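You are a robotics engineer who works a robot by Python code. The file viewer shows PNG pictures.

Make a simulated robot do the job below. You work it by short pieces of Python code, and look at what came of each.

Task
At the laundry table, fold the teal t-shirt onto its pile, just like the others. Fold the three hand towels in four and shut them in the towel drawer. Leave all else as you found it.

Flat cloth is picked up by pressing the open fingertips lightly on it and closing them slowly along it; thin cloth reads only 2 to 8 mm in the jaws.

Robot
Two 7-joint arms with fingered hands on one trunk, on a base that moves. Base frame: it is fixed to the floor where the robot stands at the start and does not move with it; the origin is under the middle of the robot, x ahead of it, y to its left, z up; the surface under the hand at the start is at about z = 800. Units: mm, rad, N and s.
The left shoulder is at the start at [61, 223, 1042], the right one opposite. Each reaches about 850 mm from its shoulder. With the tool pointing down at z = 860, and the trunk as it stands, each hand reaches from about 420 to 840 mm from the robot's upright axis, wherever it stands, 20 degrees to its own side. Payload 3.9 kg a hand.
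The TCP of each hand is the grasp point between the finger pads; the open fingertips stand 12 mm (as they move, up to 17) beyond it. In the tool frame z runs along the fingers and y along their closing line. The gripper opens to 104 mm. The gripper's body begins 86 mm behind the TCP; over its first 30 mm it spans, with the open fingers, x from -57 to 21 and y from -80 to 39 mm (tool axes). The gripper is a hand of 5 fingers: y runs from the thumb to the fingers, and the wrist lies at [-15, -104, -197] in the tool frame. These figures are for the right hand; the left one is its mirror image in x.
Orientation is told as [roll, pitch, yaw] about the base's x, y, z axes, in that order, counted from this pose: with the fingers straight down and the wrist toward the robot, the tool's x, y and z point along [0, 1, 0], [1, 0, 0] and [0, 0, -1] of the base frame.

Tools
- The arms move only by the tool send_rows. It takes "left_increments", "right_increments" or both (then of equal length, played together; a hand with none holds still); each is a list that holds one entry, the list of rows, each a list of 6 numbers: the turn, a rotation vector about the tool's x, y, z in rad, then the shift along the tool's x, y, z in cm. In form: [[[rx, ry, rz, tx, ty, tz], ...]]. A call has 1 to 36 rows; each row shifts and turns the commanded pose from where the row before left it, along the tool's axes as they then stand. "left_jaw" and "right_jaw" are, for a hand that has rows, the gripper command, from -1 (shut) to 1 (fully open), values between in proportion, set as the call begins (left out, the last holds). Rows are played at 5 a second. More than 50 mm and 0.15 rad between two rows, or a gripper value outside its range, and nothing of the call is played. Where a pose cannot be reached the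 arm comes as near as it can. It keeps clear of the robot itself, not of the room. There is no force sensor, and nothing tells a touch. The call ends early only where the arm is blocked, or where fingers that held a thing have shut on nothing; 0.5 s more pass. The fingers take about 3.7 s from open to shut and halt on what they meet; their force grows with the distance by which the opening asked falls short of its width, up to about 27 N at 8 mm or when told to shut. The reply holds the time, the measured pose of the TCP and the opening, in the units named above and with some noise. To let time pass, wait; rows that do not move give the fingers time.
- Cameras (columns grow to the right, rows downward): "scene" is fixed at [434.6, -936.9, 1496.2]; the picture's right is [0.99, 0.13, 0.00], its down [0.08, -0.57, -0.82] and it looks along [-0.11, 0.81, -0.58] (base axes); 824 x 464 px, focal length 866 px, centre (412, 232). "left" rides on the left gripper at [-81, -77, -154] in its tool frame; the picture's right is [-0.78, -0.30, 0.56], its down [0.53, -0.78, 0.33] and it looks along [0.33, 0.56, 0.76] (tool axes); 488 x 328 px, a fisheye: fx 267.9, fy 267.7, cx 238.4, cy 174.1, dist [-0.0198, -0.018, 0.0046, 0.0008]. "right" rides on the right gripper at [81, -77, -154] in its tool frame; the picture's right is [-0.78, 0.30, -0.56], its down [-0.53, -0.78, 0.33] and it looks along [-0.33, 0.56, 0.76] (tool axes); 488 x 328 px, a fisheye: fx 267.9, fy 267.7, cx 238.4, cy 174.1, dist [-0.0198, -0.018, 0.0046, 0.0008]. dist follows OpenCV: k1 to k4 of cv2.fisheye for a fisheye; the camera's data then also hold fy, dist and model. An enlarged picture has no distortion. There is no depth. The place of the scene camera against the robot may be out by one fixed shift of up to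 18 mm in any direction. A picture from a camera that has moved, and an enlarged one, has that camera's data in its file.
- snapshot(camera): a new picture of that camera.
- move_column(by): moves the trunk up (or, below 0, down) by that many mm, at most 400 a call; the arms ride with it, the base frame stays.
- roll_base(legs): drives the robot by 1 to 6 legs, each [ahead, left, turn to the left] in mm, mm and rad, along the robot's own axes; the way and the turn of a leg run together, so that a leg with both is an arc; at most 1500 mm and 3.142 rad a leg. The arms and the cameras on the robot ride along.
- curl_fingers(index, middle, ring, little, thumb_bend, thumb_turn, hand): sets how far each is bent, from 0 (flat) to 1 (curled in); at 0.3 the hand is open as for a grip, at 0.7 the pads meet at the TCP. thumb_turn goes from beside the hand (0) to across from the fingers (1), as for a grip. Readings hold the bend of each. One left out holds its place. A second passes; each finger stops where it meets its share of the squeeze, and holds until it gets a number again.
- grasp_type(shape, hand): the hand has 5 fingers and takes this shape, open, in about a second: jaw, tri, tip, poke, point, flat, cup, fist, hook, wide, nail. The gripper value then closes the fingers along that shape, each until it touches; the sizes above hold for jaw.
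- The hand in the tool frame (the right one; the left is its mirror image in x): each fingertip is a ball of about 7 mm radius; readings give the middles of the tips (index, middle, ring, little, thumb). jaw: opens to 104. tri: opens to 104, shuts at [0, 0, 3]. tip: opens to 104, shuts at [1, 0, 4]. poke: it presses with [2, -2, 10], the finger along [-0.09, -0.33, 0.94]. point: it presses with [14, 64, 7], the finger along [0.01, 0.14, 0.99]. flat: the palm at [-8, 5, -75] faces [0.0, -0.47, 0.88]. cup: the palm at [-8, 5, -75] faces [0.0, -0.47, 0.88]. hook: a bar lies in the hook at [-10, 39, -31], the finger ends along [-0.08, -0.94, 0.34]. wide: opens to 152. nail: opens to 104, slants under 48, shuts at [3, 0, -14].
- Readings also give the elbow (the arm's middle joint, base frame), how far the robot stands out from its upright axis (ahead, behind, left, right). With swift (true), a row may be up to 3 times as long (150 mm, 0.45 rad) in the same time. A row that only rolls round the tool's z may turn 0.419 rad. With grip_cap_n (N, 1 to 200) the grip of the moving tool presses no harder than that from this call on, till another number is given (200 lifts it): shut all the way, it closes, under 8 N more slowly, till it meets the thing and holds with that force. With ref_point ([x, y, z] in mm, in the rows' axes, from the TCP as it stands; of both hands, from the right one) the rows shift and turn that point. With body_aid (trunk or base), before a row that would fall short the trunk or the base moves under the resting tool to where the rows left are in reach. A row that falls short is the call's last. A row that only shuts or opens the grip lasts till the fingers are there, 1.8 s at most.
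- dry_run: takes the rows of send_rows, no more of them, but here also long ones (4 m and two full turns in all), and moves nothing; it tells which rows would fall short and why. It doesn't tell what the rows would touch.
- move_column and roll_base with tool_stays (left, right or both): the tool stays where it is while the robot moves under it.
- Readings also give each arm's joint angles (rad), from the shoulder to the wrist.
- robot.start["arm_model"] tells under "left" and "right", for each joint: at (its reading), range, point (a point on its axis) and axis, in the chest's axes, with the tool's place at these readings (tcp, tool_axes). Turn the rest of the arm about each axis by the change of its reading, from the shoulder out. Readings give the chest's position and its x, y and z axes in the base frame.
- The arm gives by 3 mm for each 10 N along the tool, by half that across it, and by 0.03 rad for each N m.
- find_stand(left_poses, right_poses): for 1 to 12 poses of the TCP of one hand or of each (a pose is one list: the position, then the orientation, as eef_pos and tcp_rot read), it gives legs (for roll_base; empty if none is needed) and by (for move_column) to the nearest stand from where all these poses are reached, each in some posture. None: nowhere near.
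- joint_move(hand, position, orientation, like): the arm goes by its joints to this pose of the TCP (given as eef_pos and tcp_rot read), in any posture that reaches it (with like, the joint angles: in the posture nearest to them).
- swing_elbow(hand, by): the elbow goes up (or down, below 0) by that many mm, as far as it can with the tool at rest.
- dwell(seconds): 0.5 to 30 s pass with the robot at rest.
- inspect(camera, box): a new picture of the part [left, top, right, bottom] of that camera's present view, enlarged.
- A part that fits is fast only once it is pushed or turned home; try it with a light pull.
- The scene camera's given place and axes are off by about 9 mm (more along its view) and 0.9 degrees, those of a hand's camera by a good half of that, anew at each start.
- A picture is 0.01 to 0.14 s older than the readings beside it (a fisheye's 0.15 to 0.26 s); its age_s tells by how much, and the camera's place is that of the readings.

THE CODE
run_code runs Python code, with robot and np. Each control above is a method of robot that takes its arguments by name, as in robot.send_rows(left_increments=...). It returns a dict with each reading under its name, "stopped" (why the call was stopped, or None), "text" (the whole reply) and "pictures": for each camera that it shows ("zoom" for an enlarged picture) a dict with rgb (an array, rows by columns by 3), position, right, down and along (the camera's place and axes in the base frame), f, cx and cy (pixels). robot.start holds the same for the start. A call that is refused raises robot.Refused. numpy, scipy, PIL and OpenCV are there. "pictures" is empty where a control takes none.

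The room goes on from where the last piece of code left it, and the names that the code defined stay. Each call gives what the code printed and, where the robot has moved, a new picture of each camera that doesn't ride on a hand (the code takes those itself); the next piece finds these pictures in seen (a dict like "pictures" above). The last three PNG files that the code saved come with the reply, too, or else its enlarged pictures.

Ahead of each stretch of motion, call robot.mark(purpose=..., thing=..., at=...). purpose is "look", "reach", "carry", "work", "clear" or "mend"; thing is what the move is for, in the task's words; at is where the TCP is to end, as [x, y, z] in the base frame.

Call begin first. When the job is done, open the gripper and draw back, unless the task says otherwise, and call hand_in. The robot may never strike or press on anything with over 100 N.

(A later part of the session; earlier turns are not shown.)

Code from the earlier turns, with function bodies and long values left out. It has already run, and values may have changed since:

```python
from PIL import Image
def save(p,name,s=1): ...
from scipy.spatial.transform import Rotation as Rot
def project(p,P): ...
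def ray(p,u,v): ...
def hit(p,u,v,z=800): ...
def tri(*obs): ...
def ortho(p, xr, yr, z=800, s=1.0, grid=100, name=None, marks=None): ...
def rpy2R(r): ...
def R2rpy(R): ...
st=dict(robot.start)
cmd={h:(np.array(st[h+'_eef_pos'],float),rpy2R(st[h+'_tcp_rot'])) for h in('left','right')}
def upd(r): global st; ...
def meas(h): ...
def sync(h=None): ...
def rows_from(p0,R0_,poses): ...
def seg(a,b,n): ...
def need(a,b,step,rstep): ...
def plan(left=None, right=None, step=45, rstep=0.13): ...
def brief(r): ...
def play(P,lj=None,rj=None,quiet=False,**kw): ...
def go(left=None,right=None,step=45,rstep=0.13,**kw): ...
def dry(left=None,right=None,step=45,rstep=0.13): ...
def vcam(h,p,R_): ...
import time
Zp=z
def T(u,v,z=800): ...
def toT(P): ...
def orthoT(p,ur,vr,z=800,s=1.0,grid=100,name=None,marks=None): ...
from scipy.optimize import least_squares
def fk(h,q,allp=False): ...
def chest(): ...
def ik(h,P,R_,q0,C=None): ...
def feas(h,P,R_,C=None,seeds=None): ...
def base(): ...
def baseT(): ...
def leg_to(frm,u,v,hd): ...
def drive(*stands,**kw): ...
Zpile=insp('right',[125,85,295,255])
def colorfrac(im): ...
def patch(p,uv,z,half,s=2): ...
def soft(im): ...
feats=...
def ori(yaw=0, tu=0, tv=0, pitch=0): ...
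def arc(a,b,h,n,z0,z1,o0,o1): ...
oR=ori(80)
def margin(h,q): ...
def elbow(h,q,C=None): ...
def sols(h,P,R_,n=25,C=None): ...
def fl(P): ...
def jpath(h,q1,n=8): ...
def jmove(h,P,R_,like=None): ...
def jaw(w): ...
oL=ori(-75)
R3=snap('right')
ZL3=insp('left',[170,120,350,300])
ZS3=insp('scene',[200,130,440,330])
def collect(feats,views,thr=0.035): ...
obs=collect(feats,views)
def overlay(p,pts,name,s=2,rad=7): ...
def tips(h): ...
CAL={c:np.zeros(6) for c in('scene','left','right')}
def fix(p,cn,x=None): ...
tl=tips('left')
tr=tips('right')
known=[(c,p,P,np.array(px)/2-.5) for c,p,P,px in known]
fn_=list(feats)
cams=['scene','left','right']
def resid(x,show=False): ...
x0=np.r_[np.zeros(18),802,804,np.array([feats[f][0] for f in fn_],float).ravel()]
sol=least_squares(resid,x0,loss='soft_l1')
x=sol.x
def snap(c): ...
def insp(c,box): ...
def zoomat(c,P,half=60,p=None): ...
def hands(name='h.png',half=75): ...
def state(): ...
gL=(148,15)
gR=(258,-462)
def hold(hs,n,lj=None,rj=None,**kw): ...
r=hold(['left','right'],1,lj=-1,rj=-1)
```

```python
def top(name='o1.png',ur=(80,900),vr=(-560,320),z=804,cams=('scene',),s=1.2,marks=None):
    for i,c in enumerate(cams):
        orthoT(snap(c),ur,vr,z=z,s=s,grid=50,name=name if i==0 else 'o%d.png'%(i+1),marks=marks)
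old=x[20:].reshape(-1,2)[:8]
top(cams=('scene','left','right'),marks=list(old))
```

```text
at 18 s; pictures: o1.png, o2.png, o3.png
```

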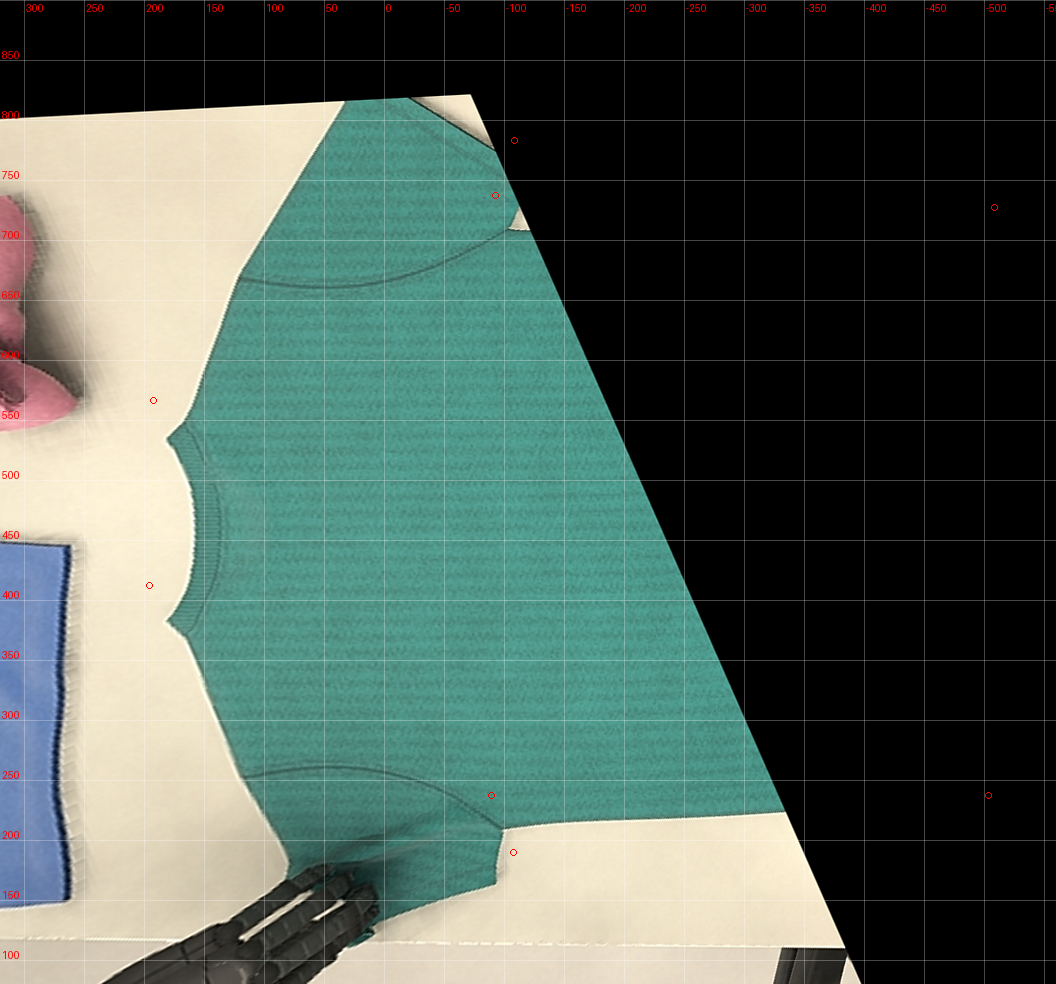

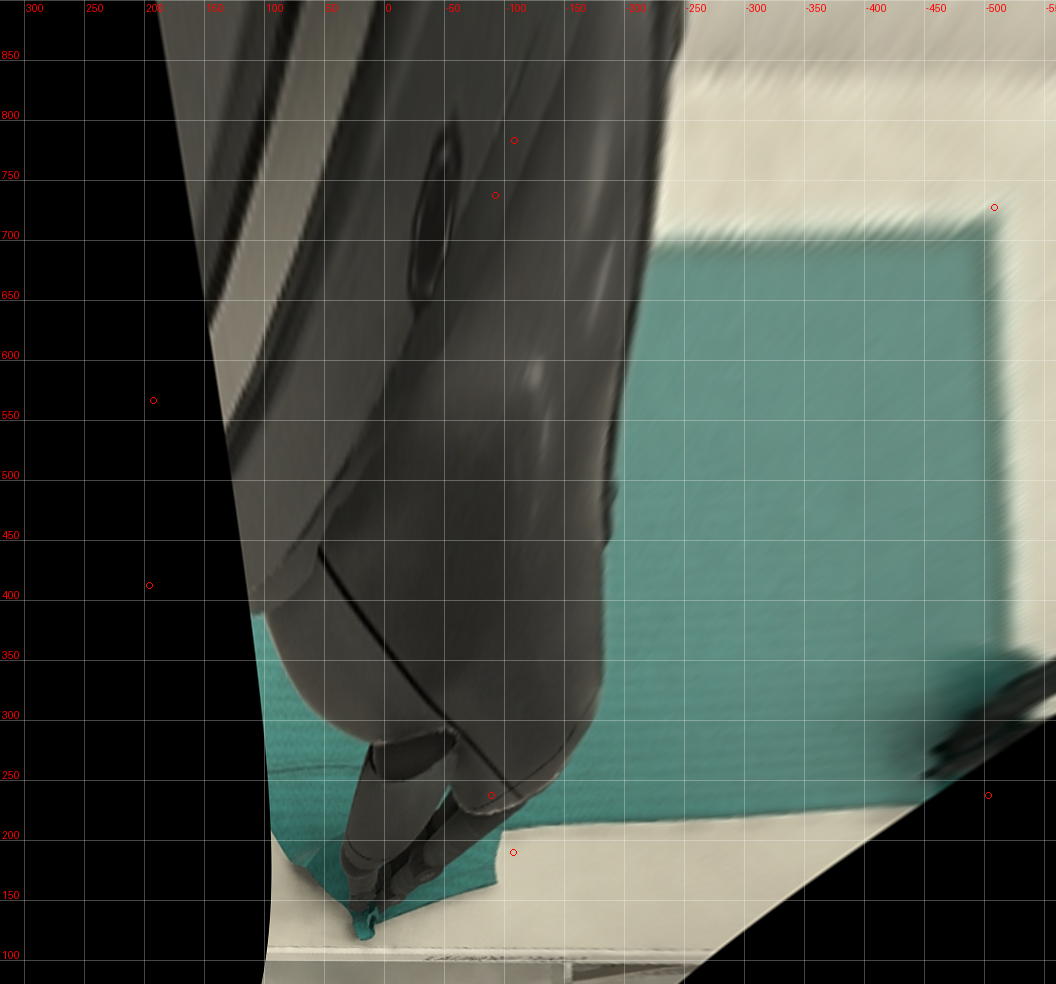

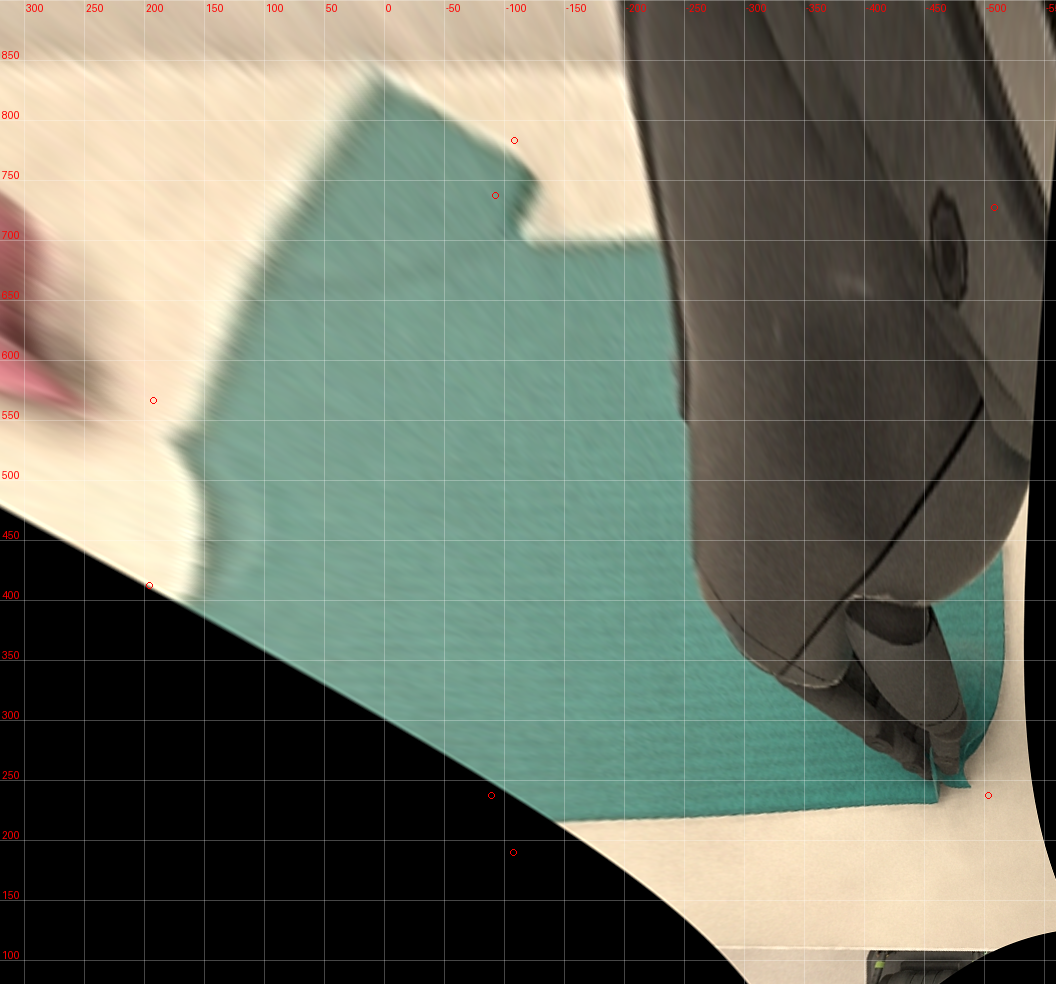

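```python
A_=fix(Zp,'right'); B_=fix(Zpile,'right')
def h2(*a): return [v/2-.5 for v in a]
for nm,a,b in(('top collar tip',(146,655),(131,402)),('low collar tip',(132,633),(106,400)),('top shoulder',(128,785),(143,580))):
    X,e=tri((A_,*h2(*a)),(B_,*h2(*b))); print(nm,toT(X).round(1),e)
orthoT(A_,(120,560),(-1060,-560),z=835,s=2,grid=50,name='o1.png'); orthoT(B_,(120,560),(-1060,-560),z=835,s=2,grid=50,name='o2.png')
```

```text
top collar tip [ 263.4 -636.9  821.4] [0.3, 0.3]
low collar tip [ 266.1 -628.7  800. ] [0.7, 0.7]
top shoulder [ 197.4 -671.2  833.8] [0.1, 0.1]
at 18 s; pictures: o1.png, o2.png
```

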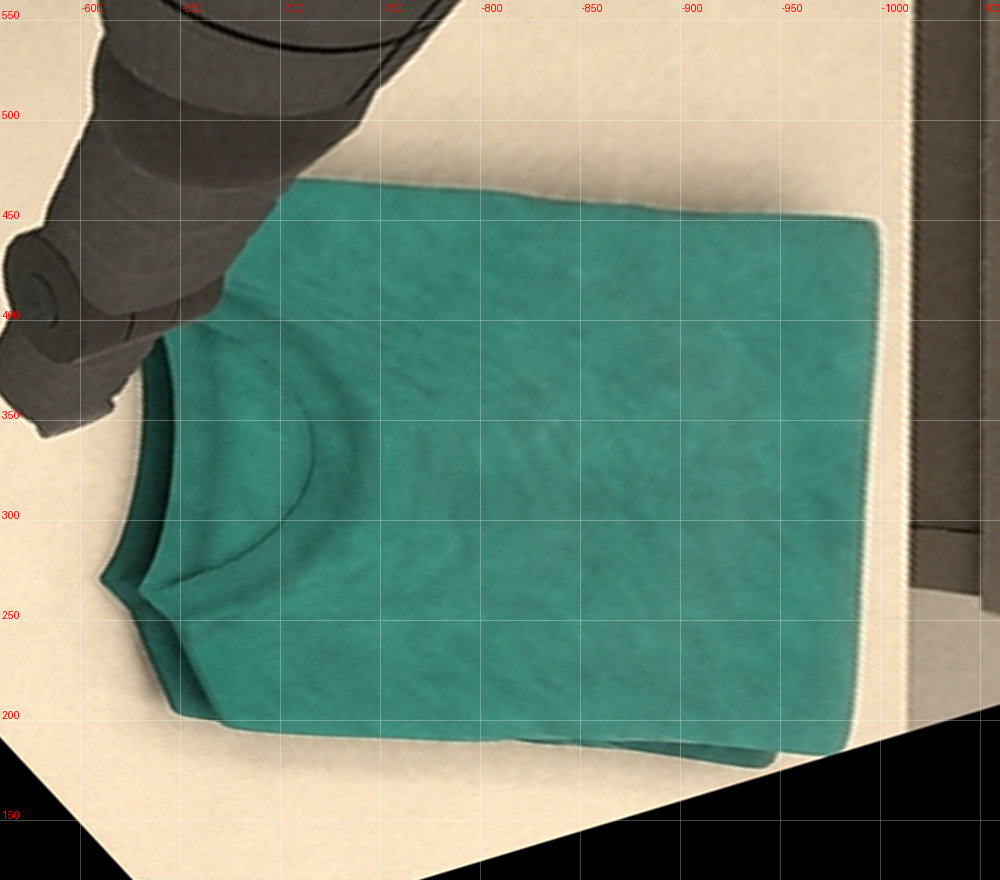

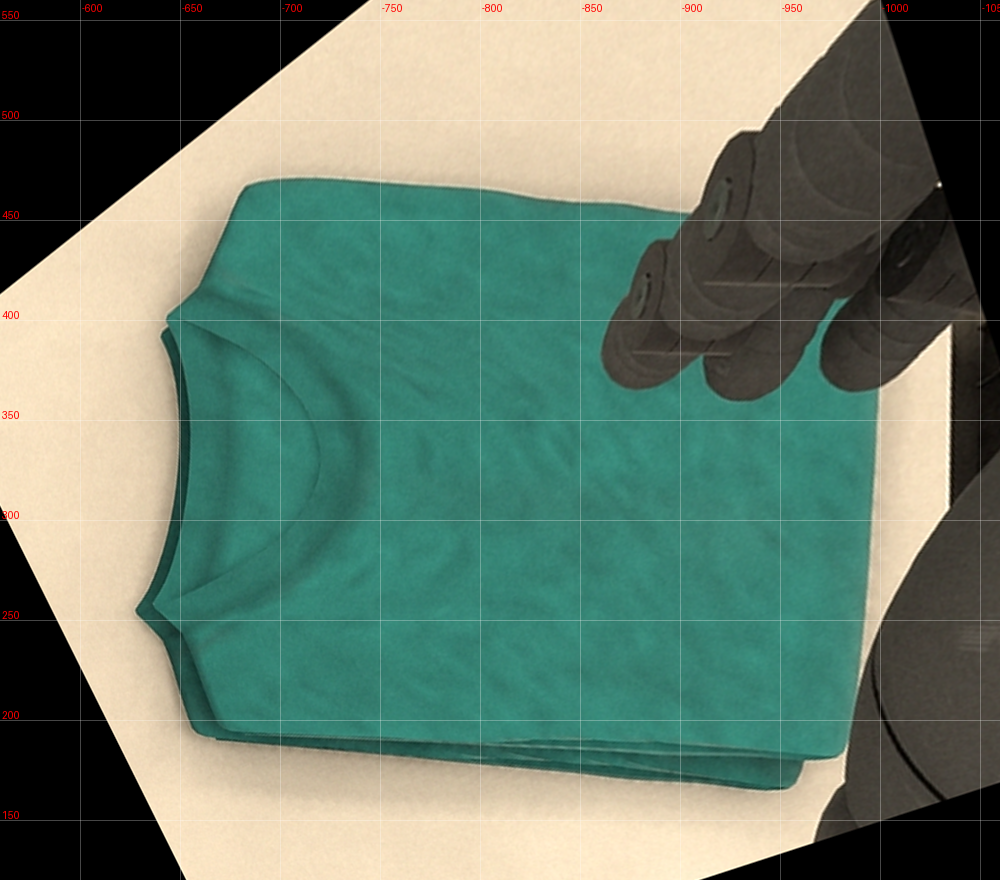

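```python
def arcp(a,b,h,n,z0,z1,o0,o1,t1=1):
    return arc(a,b,h,n,z0,z1,o0,o1)
WL=arc(gL,(490,0),125,12,812,845,oL,ori(-75,tu=-12))
WR=arc(gR,(392,-460),50,12,812,842,oR,ori(80,tu=-35))
dry(left=WL,right=WR,step=50,rstep=.15)
```

```text
12 rows: left hand would fall short: row 12 (row 12: the arm is stretched; short by 22.0 mm and 0.0 rad; the last pose is in reach with the trunk moved by -50.0 mm; with body_aid the robot looks for a place from which the rows are in reach)
left fingertips at the last pose, as now bent (base frame): [[460.0, -151.0, 842.0], [478.0, -152.0, 839.0], [494.0, -146.0, 841.0], [512.0, -149.0, 849.0], [466.0, -137.0, 843.0]]
right fingertips at the last pose, as now bent (base frame): [[233.0, -547.0, 843.0], [247.0, -557.0, 831.0], [258.0, -566.0, 827.0], [276.0, -573.0, 830.0], [232.0, -565.0, 841.0]]
at 18 s; pictures: scene
```

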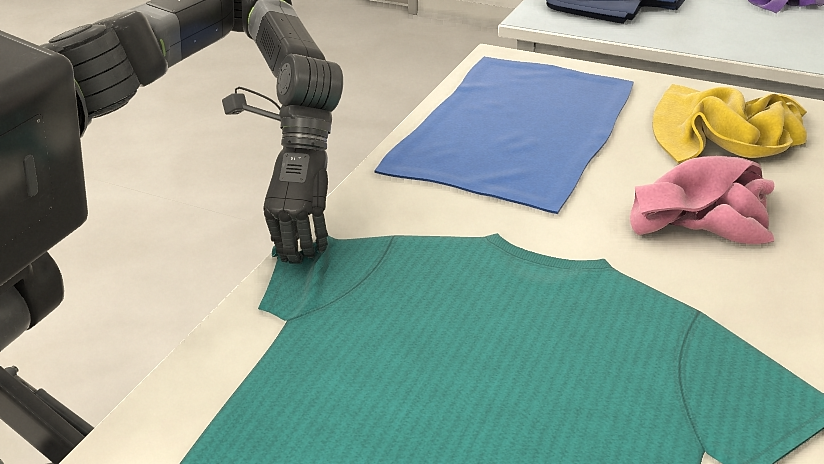

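```python
WL=arc(gL,(488,0),125,14,812,845,oL,oL)
WR=arc(gR,(392,-460),50,14,812,842,oR,ori(80,tu=-35))
robot.mark(purpose='work',thing='fold the near side of the teal t-shirt over',at=fl(WL[-1][0]))
go(left=WL,right=WR,step=50,rstep=.15); state(); hands(half=120); top()
```

```text
left pos [465.1, -144.4, 845.7] rot [0.0, 0.0, -1.613] w 0.0 err [-1.1 -0.1  0.7] elb [211.0, 95.0, 1070.0]
right pos [238.9, -555.6, 843.8] rot [0.6, 0.1, 1.126] w 0.0 err [ 0.5 -0.3  1.8] elb [16.0, -612.0, 1016.0]
stopped: None t 21.7 base [-229.2, -174.0, -0.297] chest [-207.4, -182.7, 1048.7]
left [ 4.870e+02 -4.000e-01  8.457e+02] cmd [488.   0. 845.] w 0.0 [0.66, 0.69, 0.72, 0.72, 0.7, 1.0] [[-7.5, 6.5, 5.2], [11.8, 7.3, 4.8], [28.2, 0.5, 0.4], [42.9, 1.6, -12.1], [-0.6, -7.3, 4.0]]
right [ 392.5 -460.1  843.8] cmd [ 392. -460.  842.] w 0.0 [0.67, 0.7, 0.71, 0.72, 0.7, 1.0] [[5.6, 4.4, 5.9], [-13.8, 4.2, 5.0], [-27.2, 1.0, 0.9], [-42.2, 2.4, -11.9], [0.0, -10.1, 4.1]]
at 22 s; pictures: scene, h.png, o1.png
```

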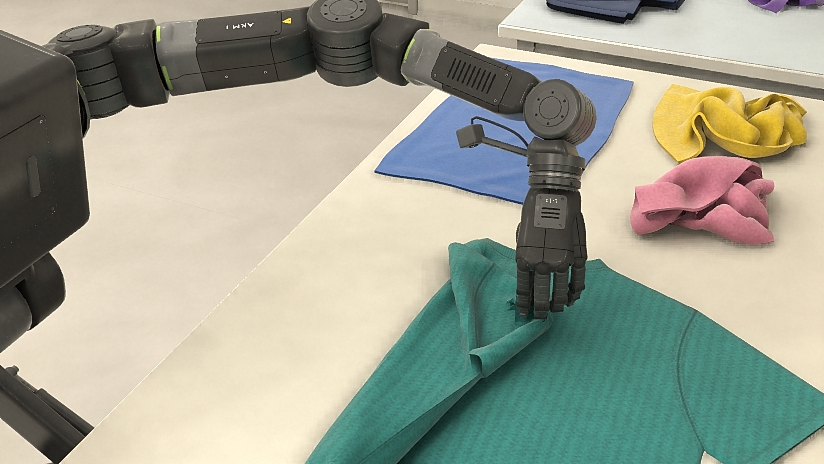

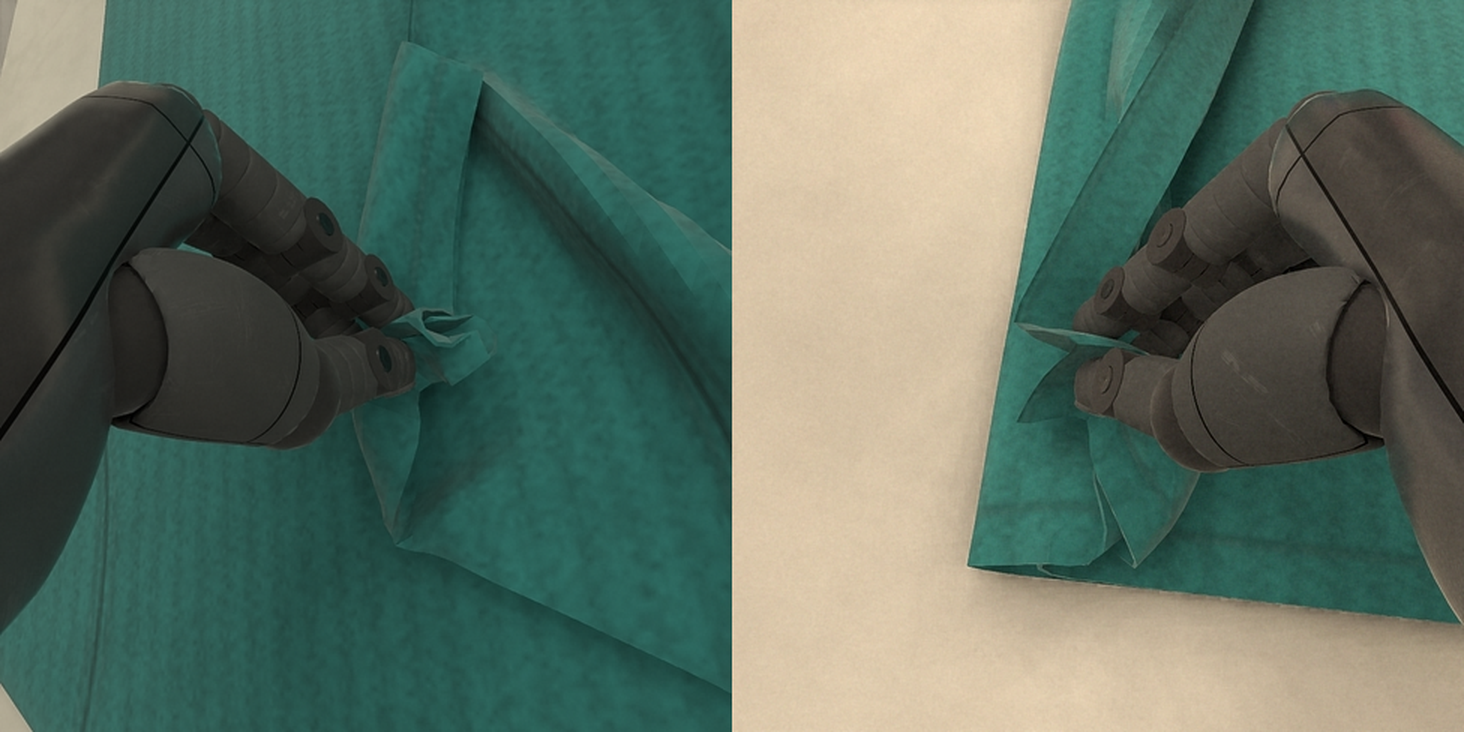

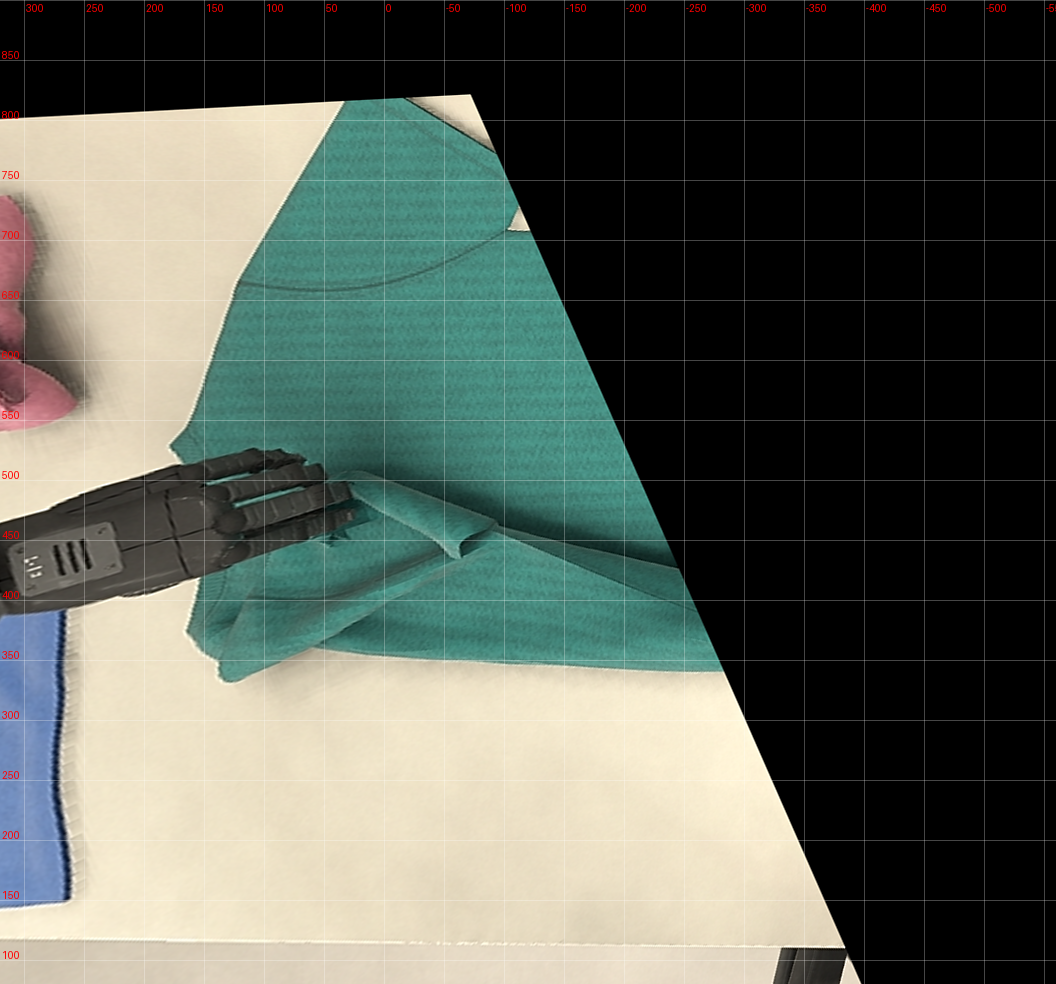

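```python
save(insp('scene',[340,200,700,464]),'z1.png',2)
orthoT(snap('right'),(200,650),(-560,220),z=806,s=1.8,grid=50,name='o2.png')
orthoT(snap('left'),(200,650),(-560,220),z=806,s=1.8,grid=50,name='o3.png')
```

```text
at 22 s; pictures: z1.png, o2.png, o3.png
```

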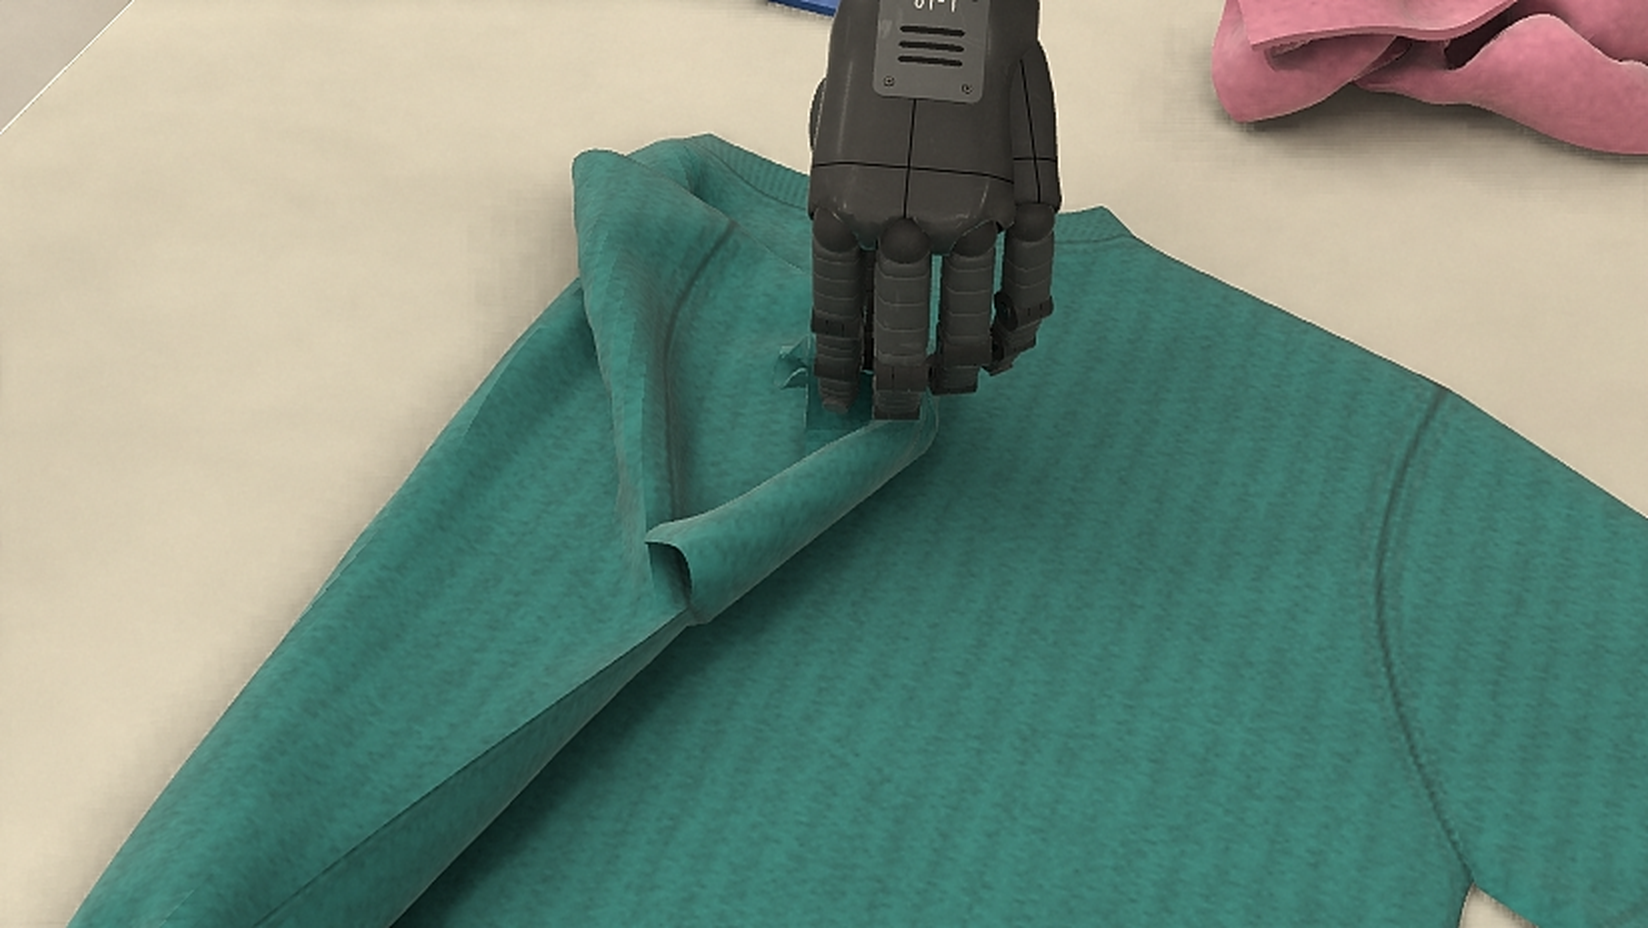

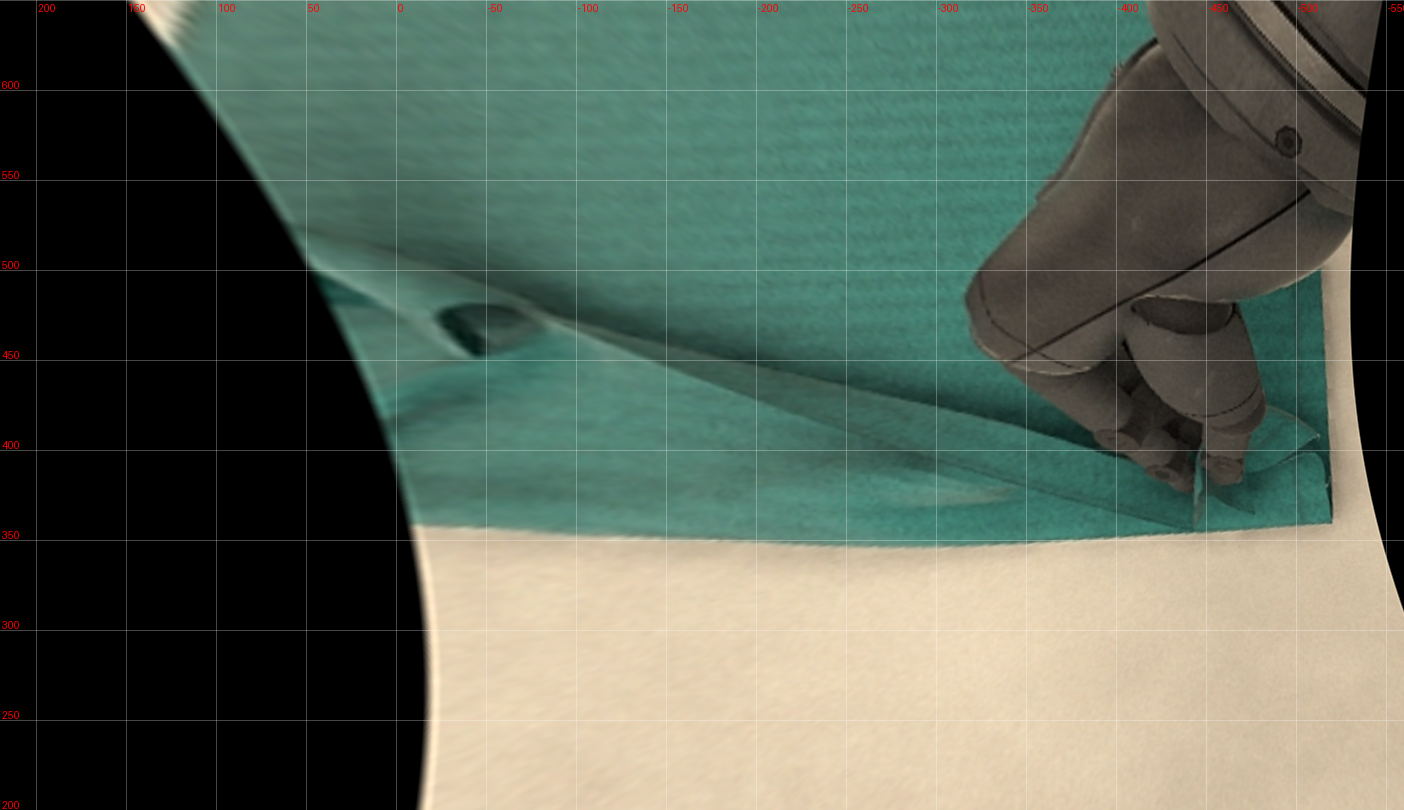

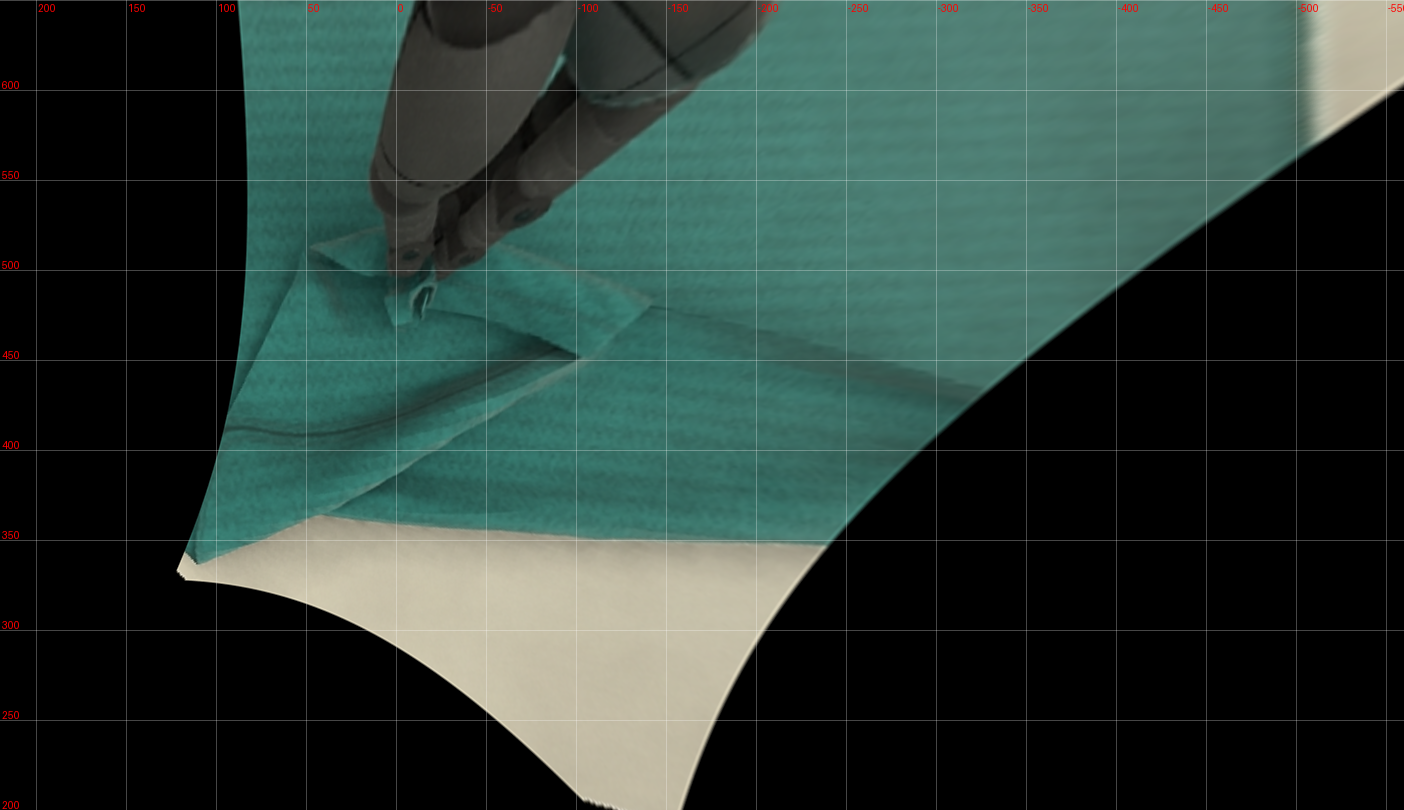

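```python
a=insp('left',[80,0,300,130]); orthoT(a,(250,900),(-600,50),z=804,s=1.4,grid=50,name='o1.png'); save(a,'z1.png',2)
b=insp('right',[150,120,330,300]); save(b,'z2.png',2)
```

```text
at 22 s; pictures: o1.png, z1.png, z2.png
```

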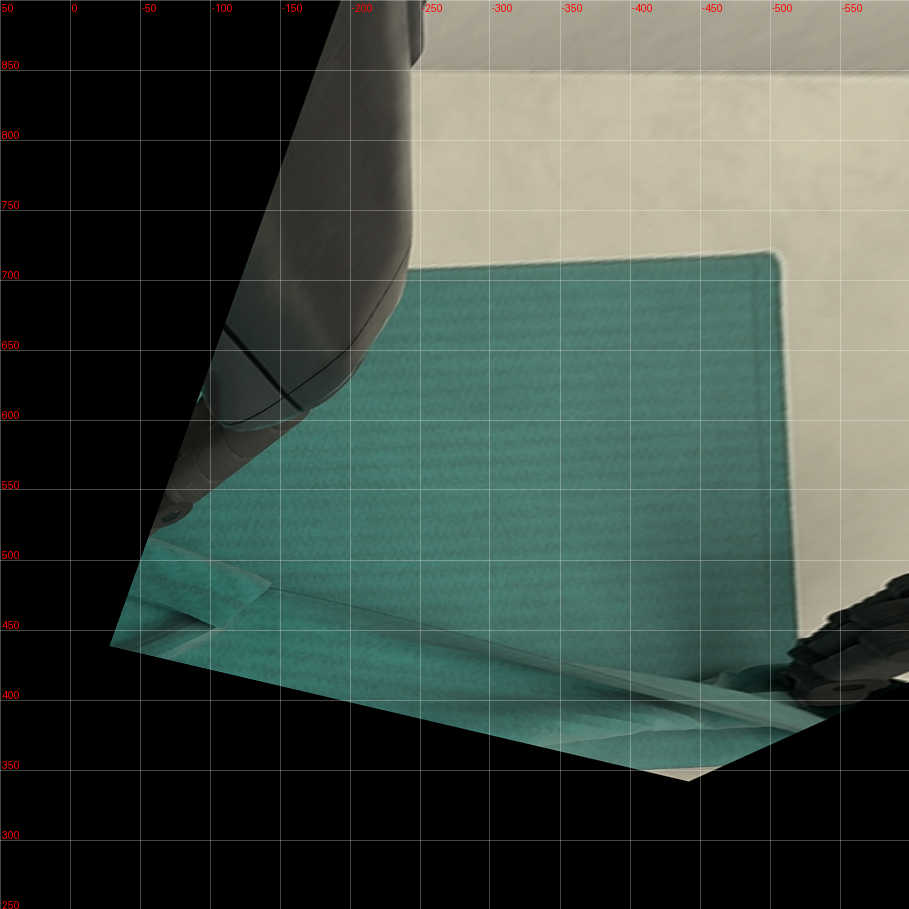

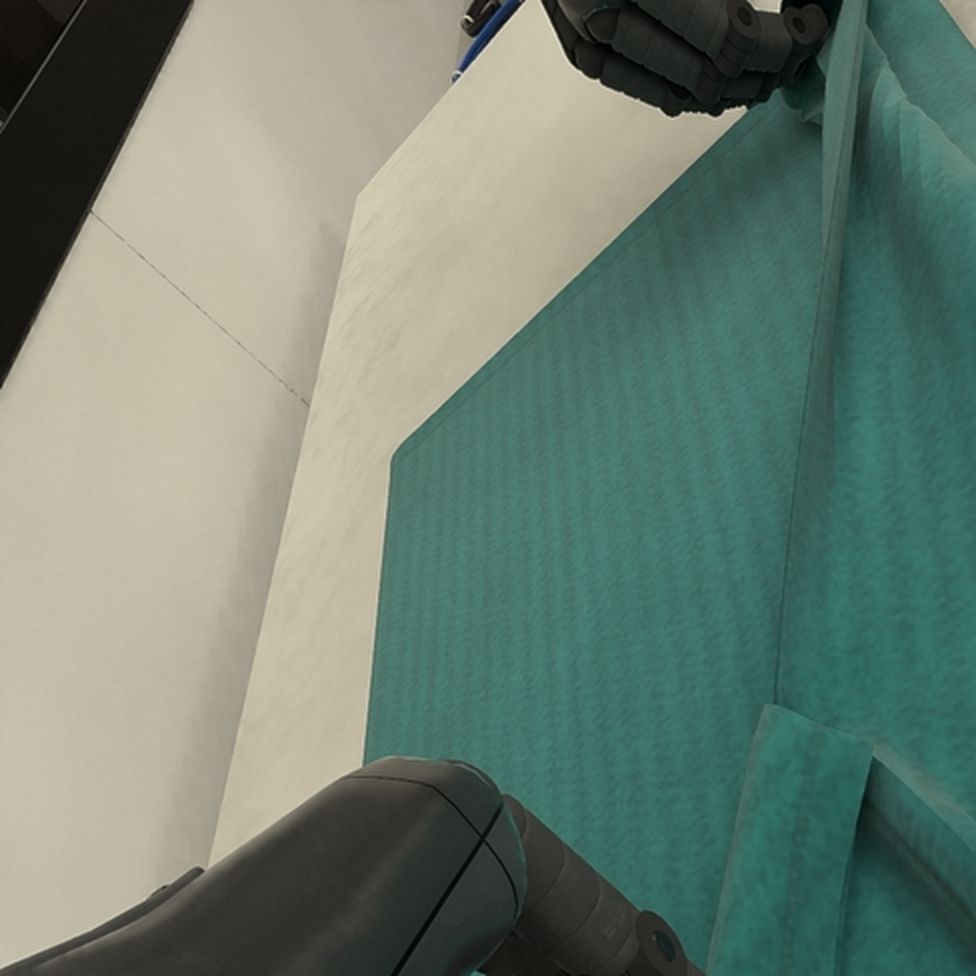

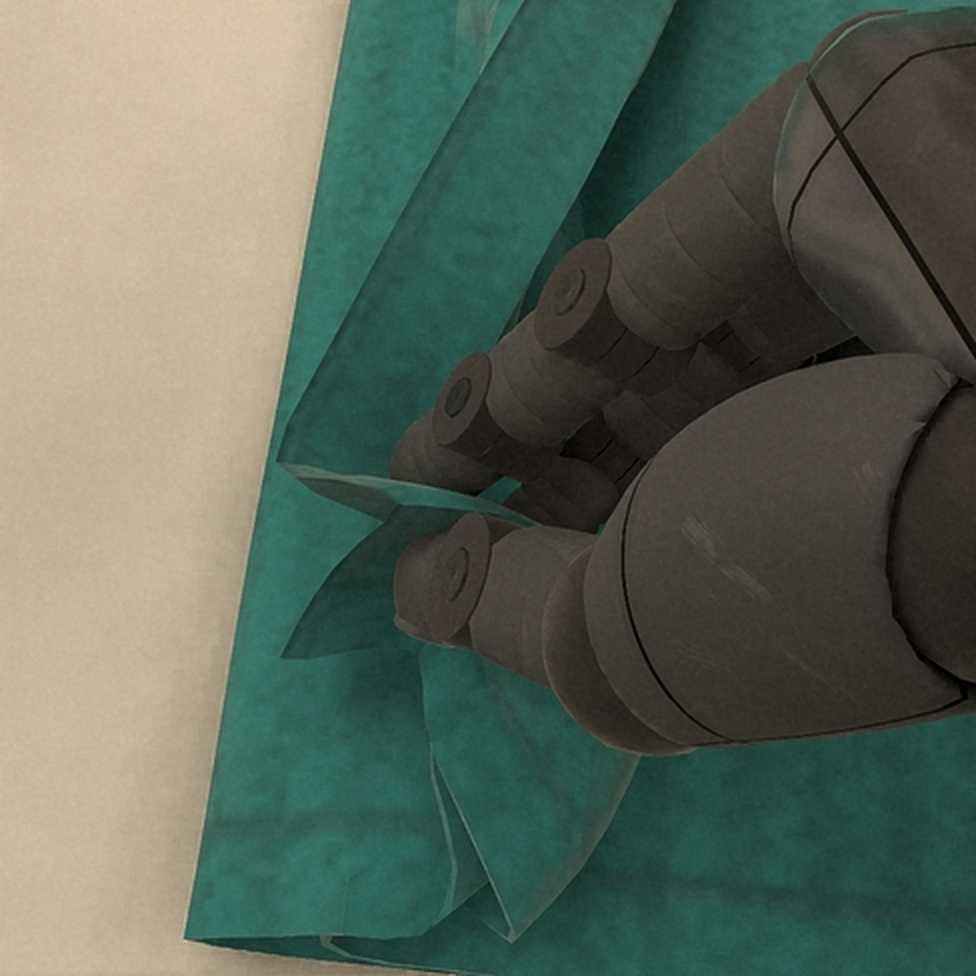

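```python
robot.mark(purpose='work',thing='fold the near side of the teal t-shirt over',at=fl(cmd['left'][0]))
r=drive((-12,-215,0),tool_stays='both'); state(); print(r['left_joint angles'],r['right_joint angles'],r['chest position'])
def ring(u0,r,ang,v,z0=805): return T(u0+r*np.cos(np.radians(ang)),v,z0+r*np.sin(np.radians(ang)))
WL=[(T(440,-8,945),ori(-80,tu=-10)),(T(365,-13,988),ori(-85,tu=-10)),(T(300,-15,975),ori(-85,tu=-10)),(ring(323,172,75,-15),ori(-85,tu=-30)),(ring(323,172,55,-15),ori(-85,tu=-50)),(ring(323,172,35,-15),ori(-85,tu=-65))]
WR=[(T(385,-454,870),ori(82,tu=-35)),(T(355,-449,893),ori(85,tu=-30)),(T(315,-447,880),ori(85,tu=-25)),(ring(337,80,85,-447),ori(85,tu=-40)),(ring(337,80,68,-447),ori(85,tu=-58)),(ring(337,80,52,-447),ori(85,tu=-72))]
dry(left=WL,right=WR)
```

```text
legs [[155.53  18.75  -0.  ]] -> baseT [ -12.9 -215.9    0. ] stopped None
left [4.869e+02 7.000e-01 8.462e+02] cmd [4.869e+02 7.000e-01 8.462e+02] w 0.0 [0.66, 0.69, 0.72, 0.72, 0.7, 1.0] [[-7.5, 6.5, 5.2], [11.8, 7.3, 4.8], [28.2, 0.5, 0.4], [42.9, 1.6, -12.1], [-0.6, -7.3, 4.0]]
right [ 393.1 -459.2  844.1] cmd [ 393.1 -459.2  844.1] w 0.0 [0.67, 0.7, 0.71, 0.72, 0.7, 1.0] [[5.6, 4.4, 5.9], [-13.8, 4.2, 5.0], [-27.2, 1.0, 0.9], [-42.2, 2.4, -11.9], [-1.9, -9.3, 4.2]]
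[2.075, 1.023, -2.0, 1.744, 2.185, -0.909, -0.84] [1.546, 1.019, -1.386, 1.588, 2.236, -1.576, -0.625] [-54.0, -210.5, 1048.9]
16 rows: left hand would fall short: row 16 (row 16: joint 5, 6 at its end (1 is at the shoulder); short by 5.0 mm and 0.017 rad; the last pose is in reach with the trunk moved by -50.0 mm; with body_aid the robot looks for a place from which the rows are in reach)
left fingertips at the last pose, as now bent (base frame): [[431.0, -156.0, 907.0], [438.0, -157.0, 890.0], [451.0, -153.0, 878.0], [468.0, -158.0, 870.0], [438.0, -144.0, 902.0]]
right fingertips at the last pose, as now bent (base frame): [[233.0, -534.0, 872.0], [238.0, -539.0, 853.0], [244.0, -545.0, 841.0], [260.0, -550.0, 832.0], [231.0, -550.0, 866.0]]
at 26 s; pictures: scene
```

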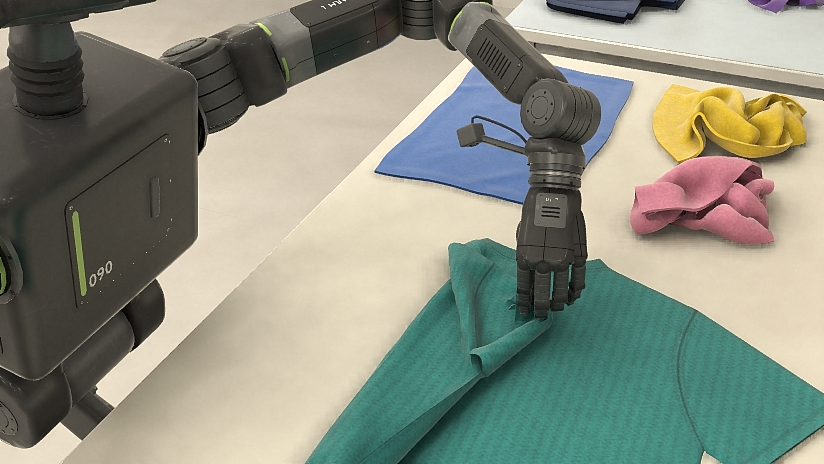

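```python
robot.mark(purpose='mend',thing='set the near fold line of the teal t-shirt',at=fl(WL[2][0]))
go(left=WL[:3],right=WR[:3],step=35,quiet=True); state(); hands(half=130)
def fold_view():
    orthoT(snap('right'),(200,650),(-560,220),z=806,s=1.6,grid=50,name='o2.png')
    save(insp('scene',[280,170,700,464]),'z1.png',1.5)
fold_view()
```

```text
left [300.4 -14.7 975.5] cmd [300. -15. 975.] w 0.0 [0.66, 0.7, 0.72, 0.72, 0.7, 1.0] [[-7.5, 6.5, 5.2], [11.8, 7.3, 4.8], [28.2, 0.5, 0.4], [42.9, 1.6, -12.1], [-1.2, -7.0, 4.6]]
right [ 315.  -447.5  880. ] cmd [ 315. -447.  880.] w 0.0 [0.68, 0.7, 0.71, 0.72, 0.7, 1.0] [[5.6, 4.4, 5.9], [-13.3, 5.2, 4.4], [-27.2, 1.0, 0.9], [-42.2, 2.4, -11.9], [-1.0, -10.3, 4.2]]
at 29 s; pictures: scene, h.png, o2.png, z1.png
```

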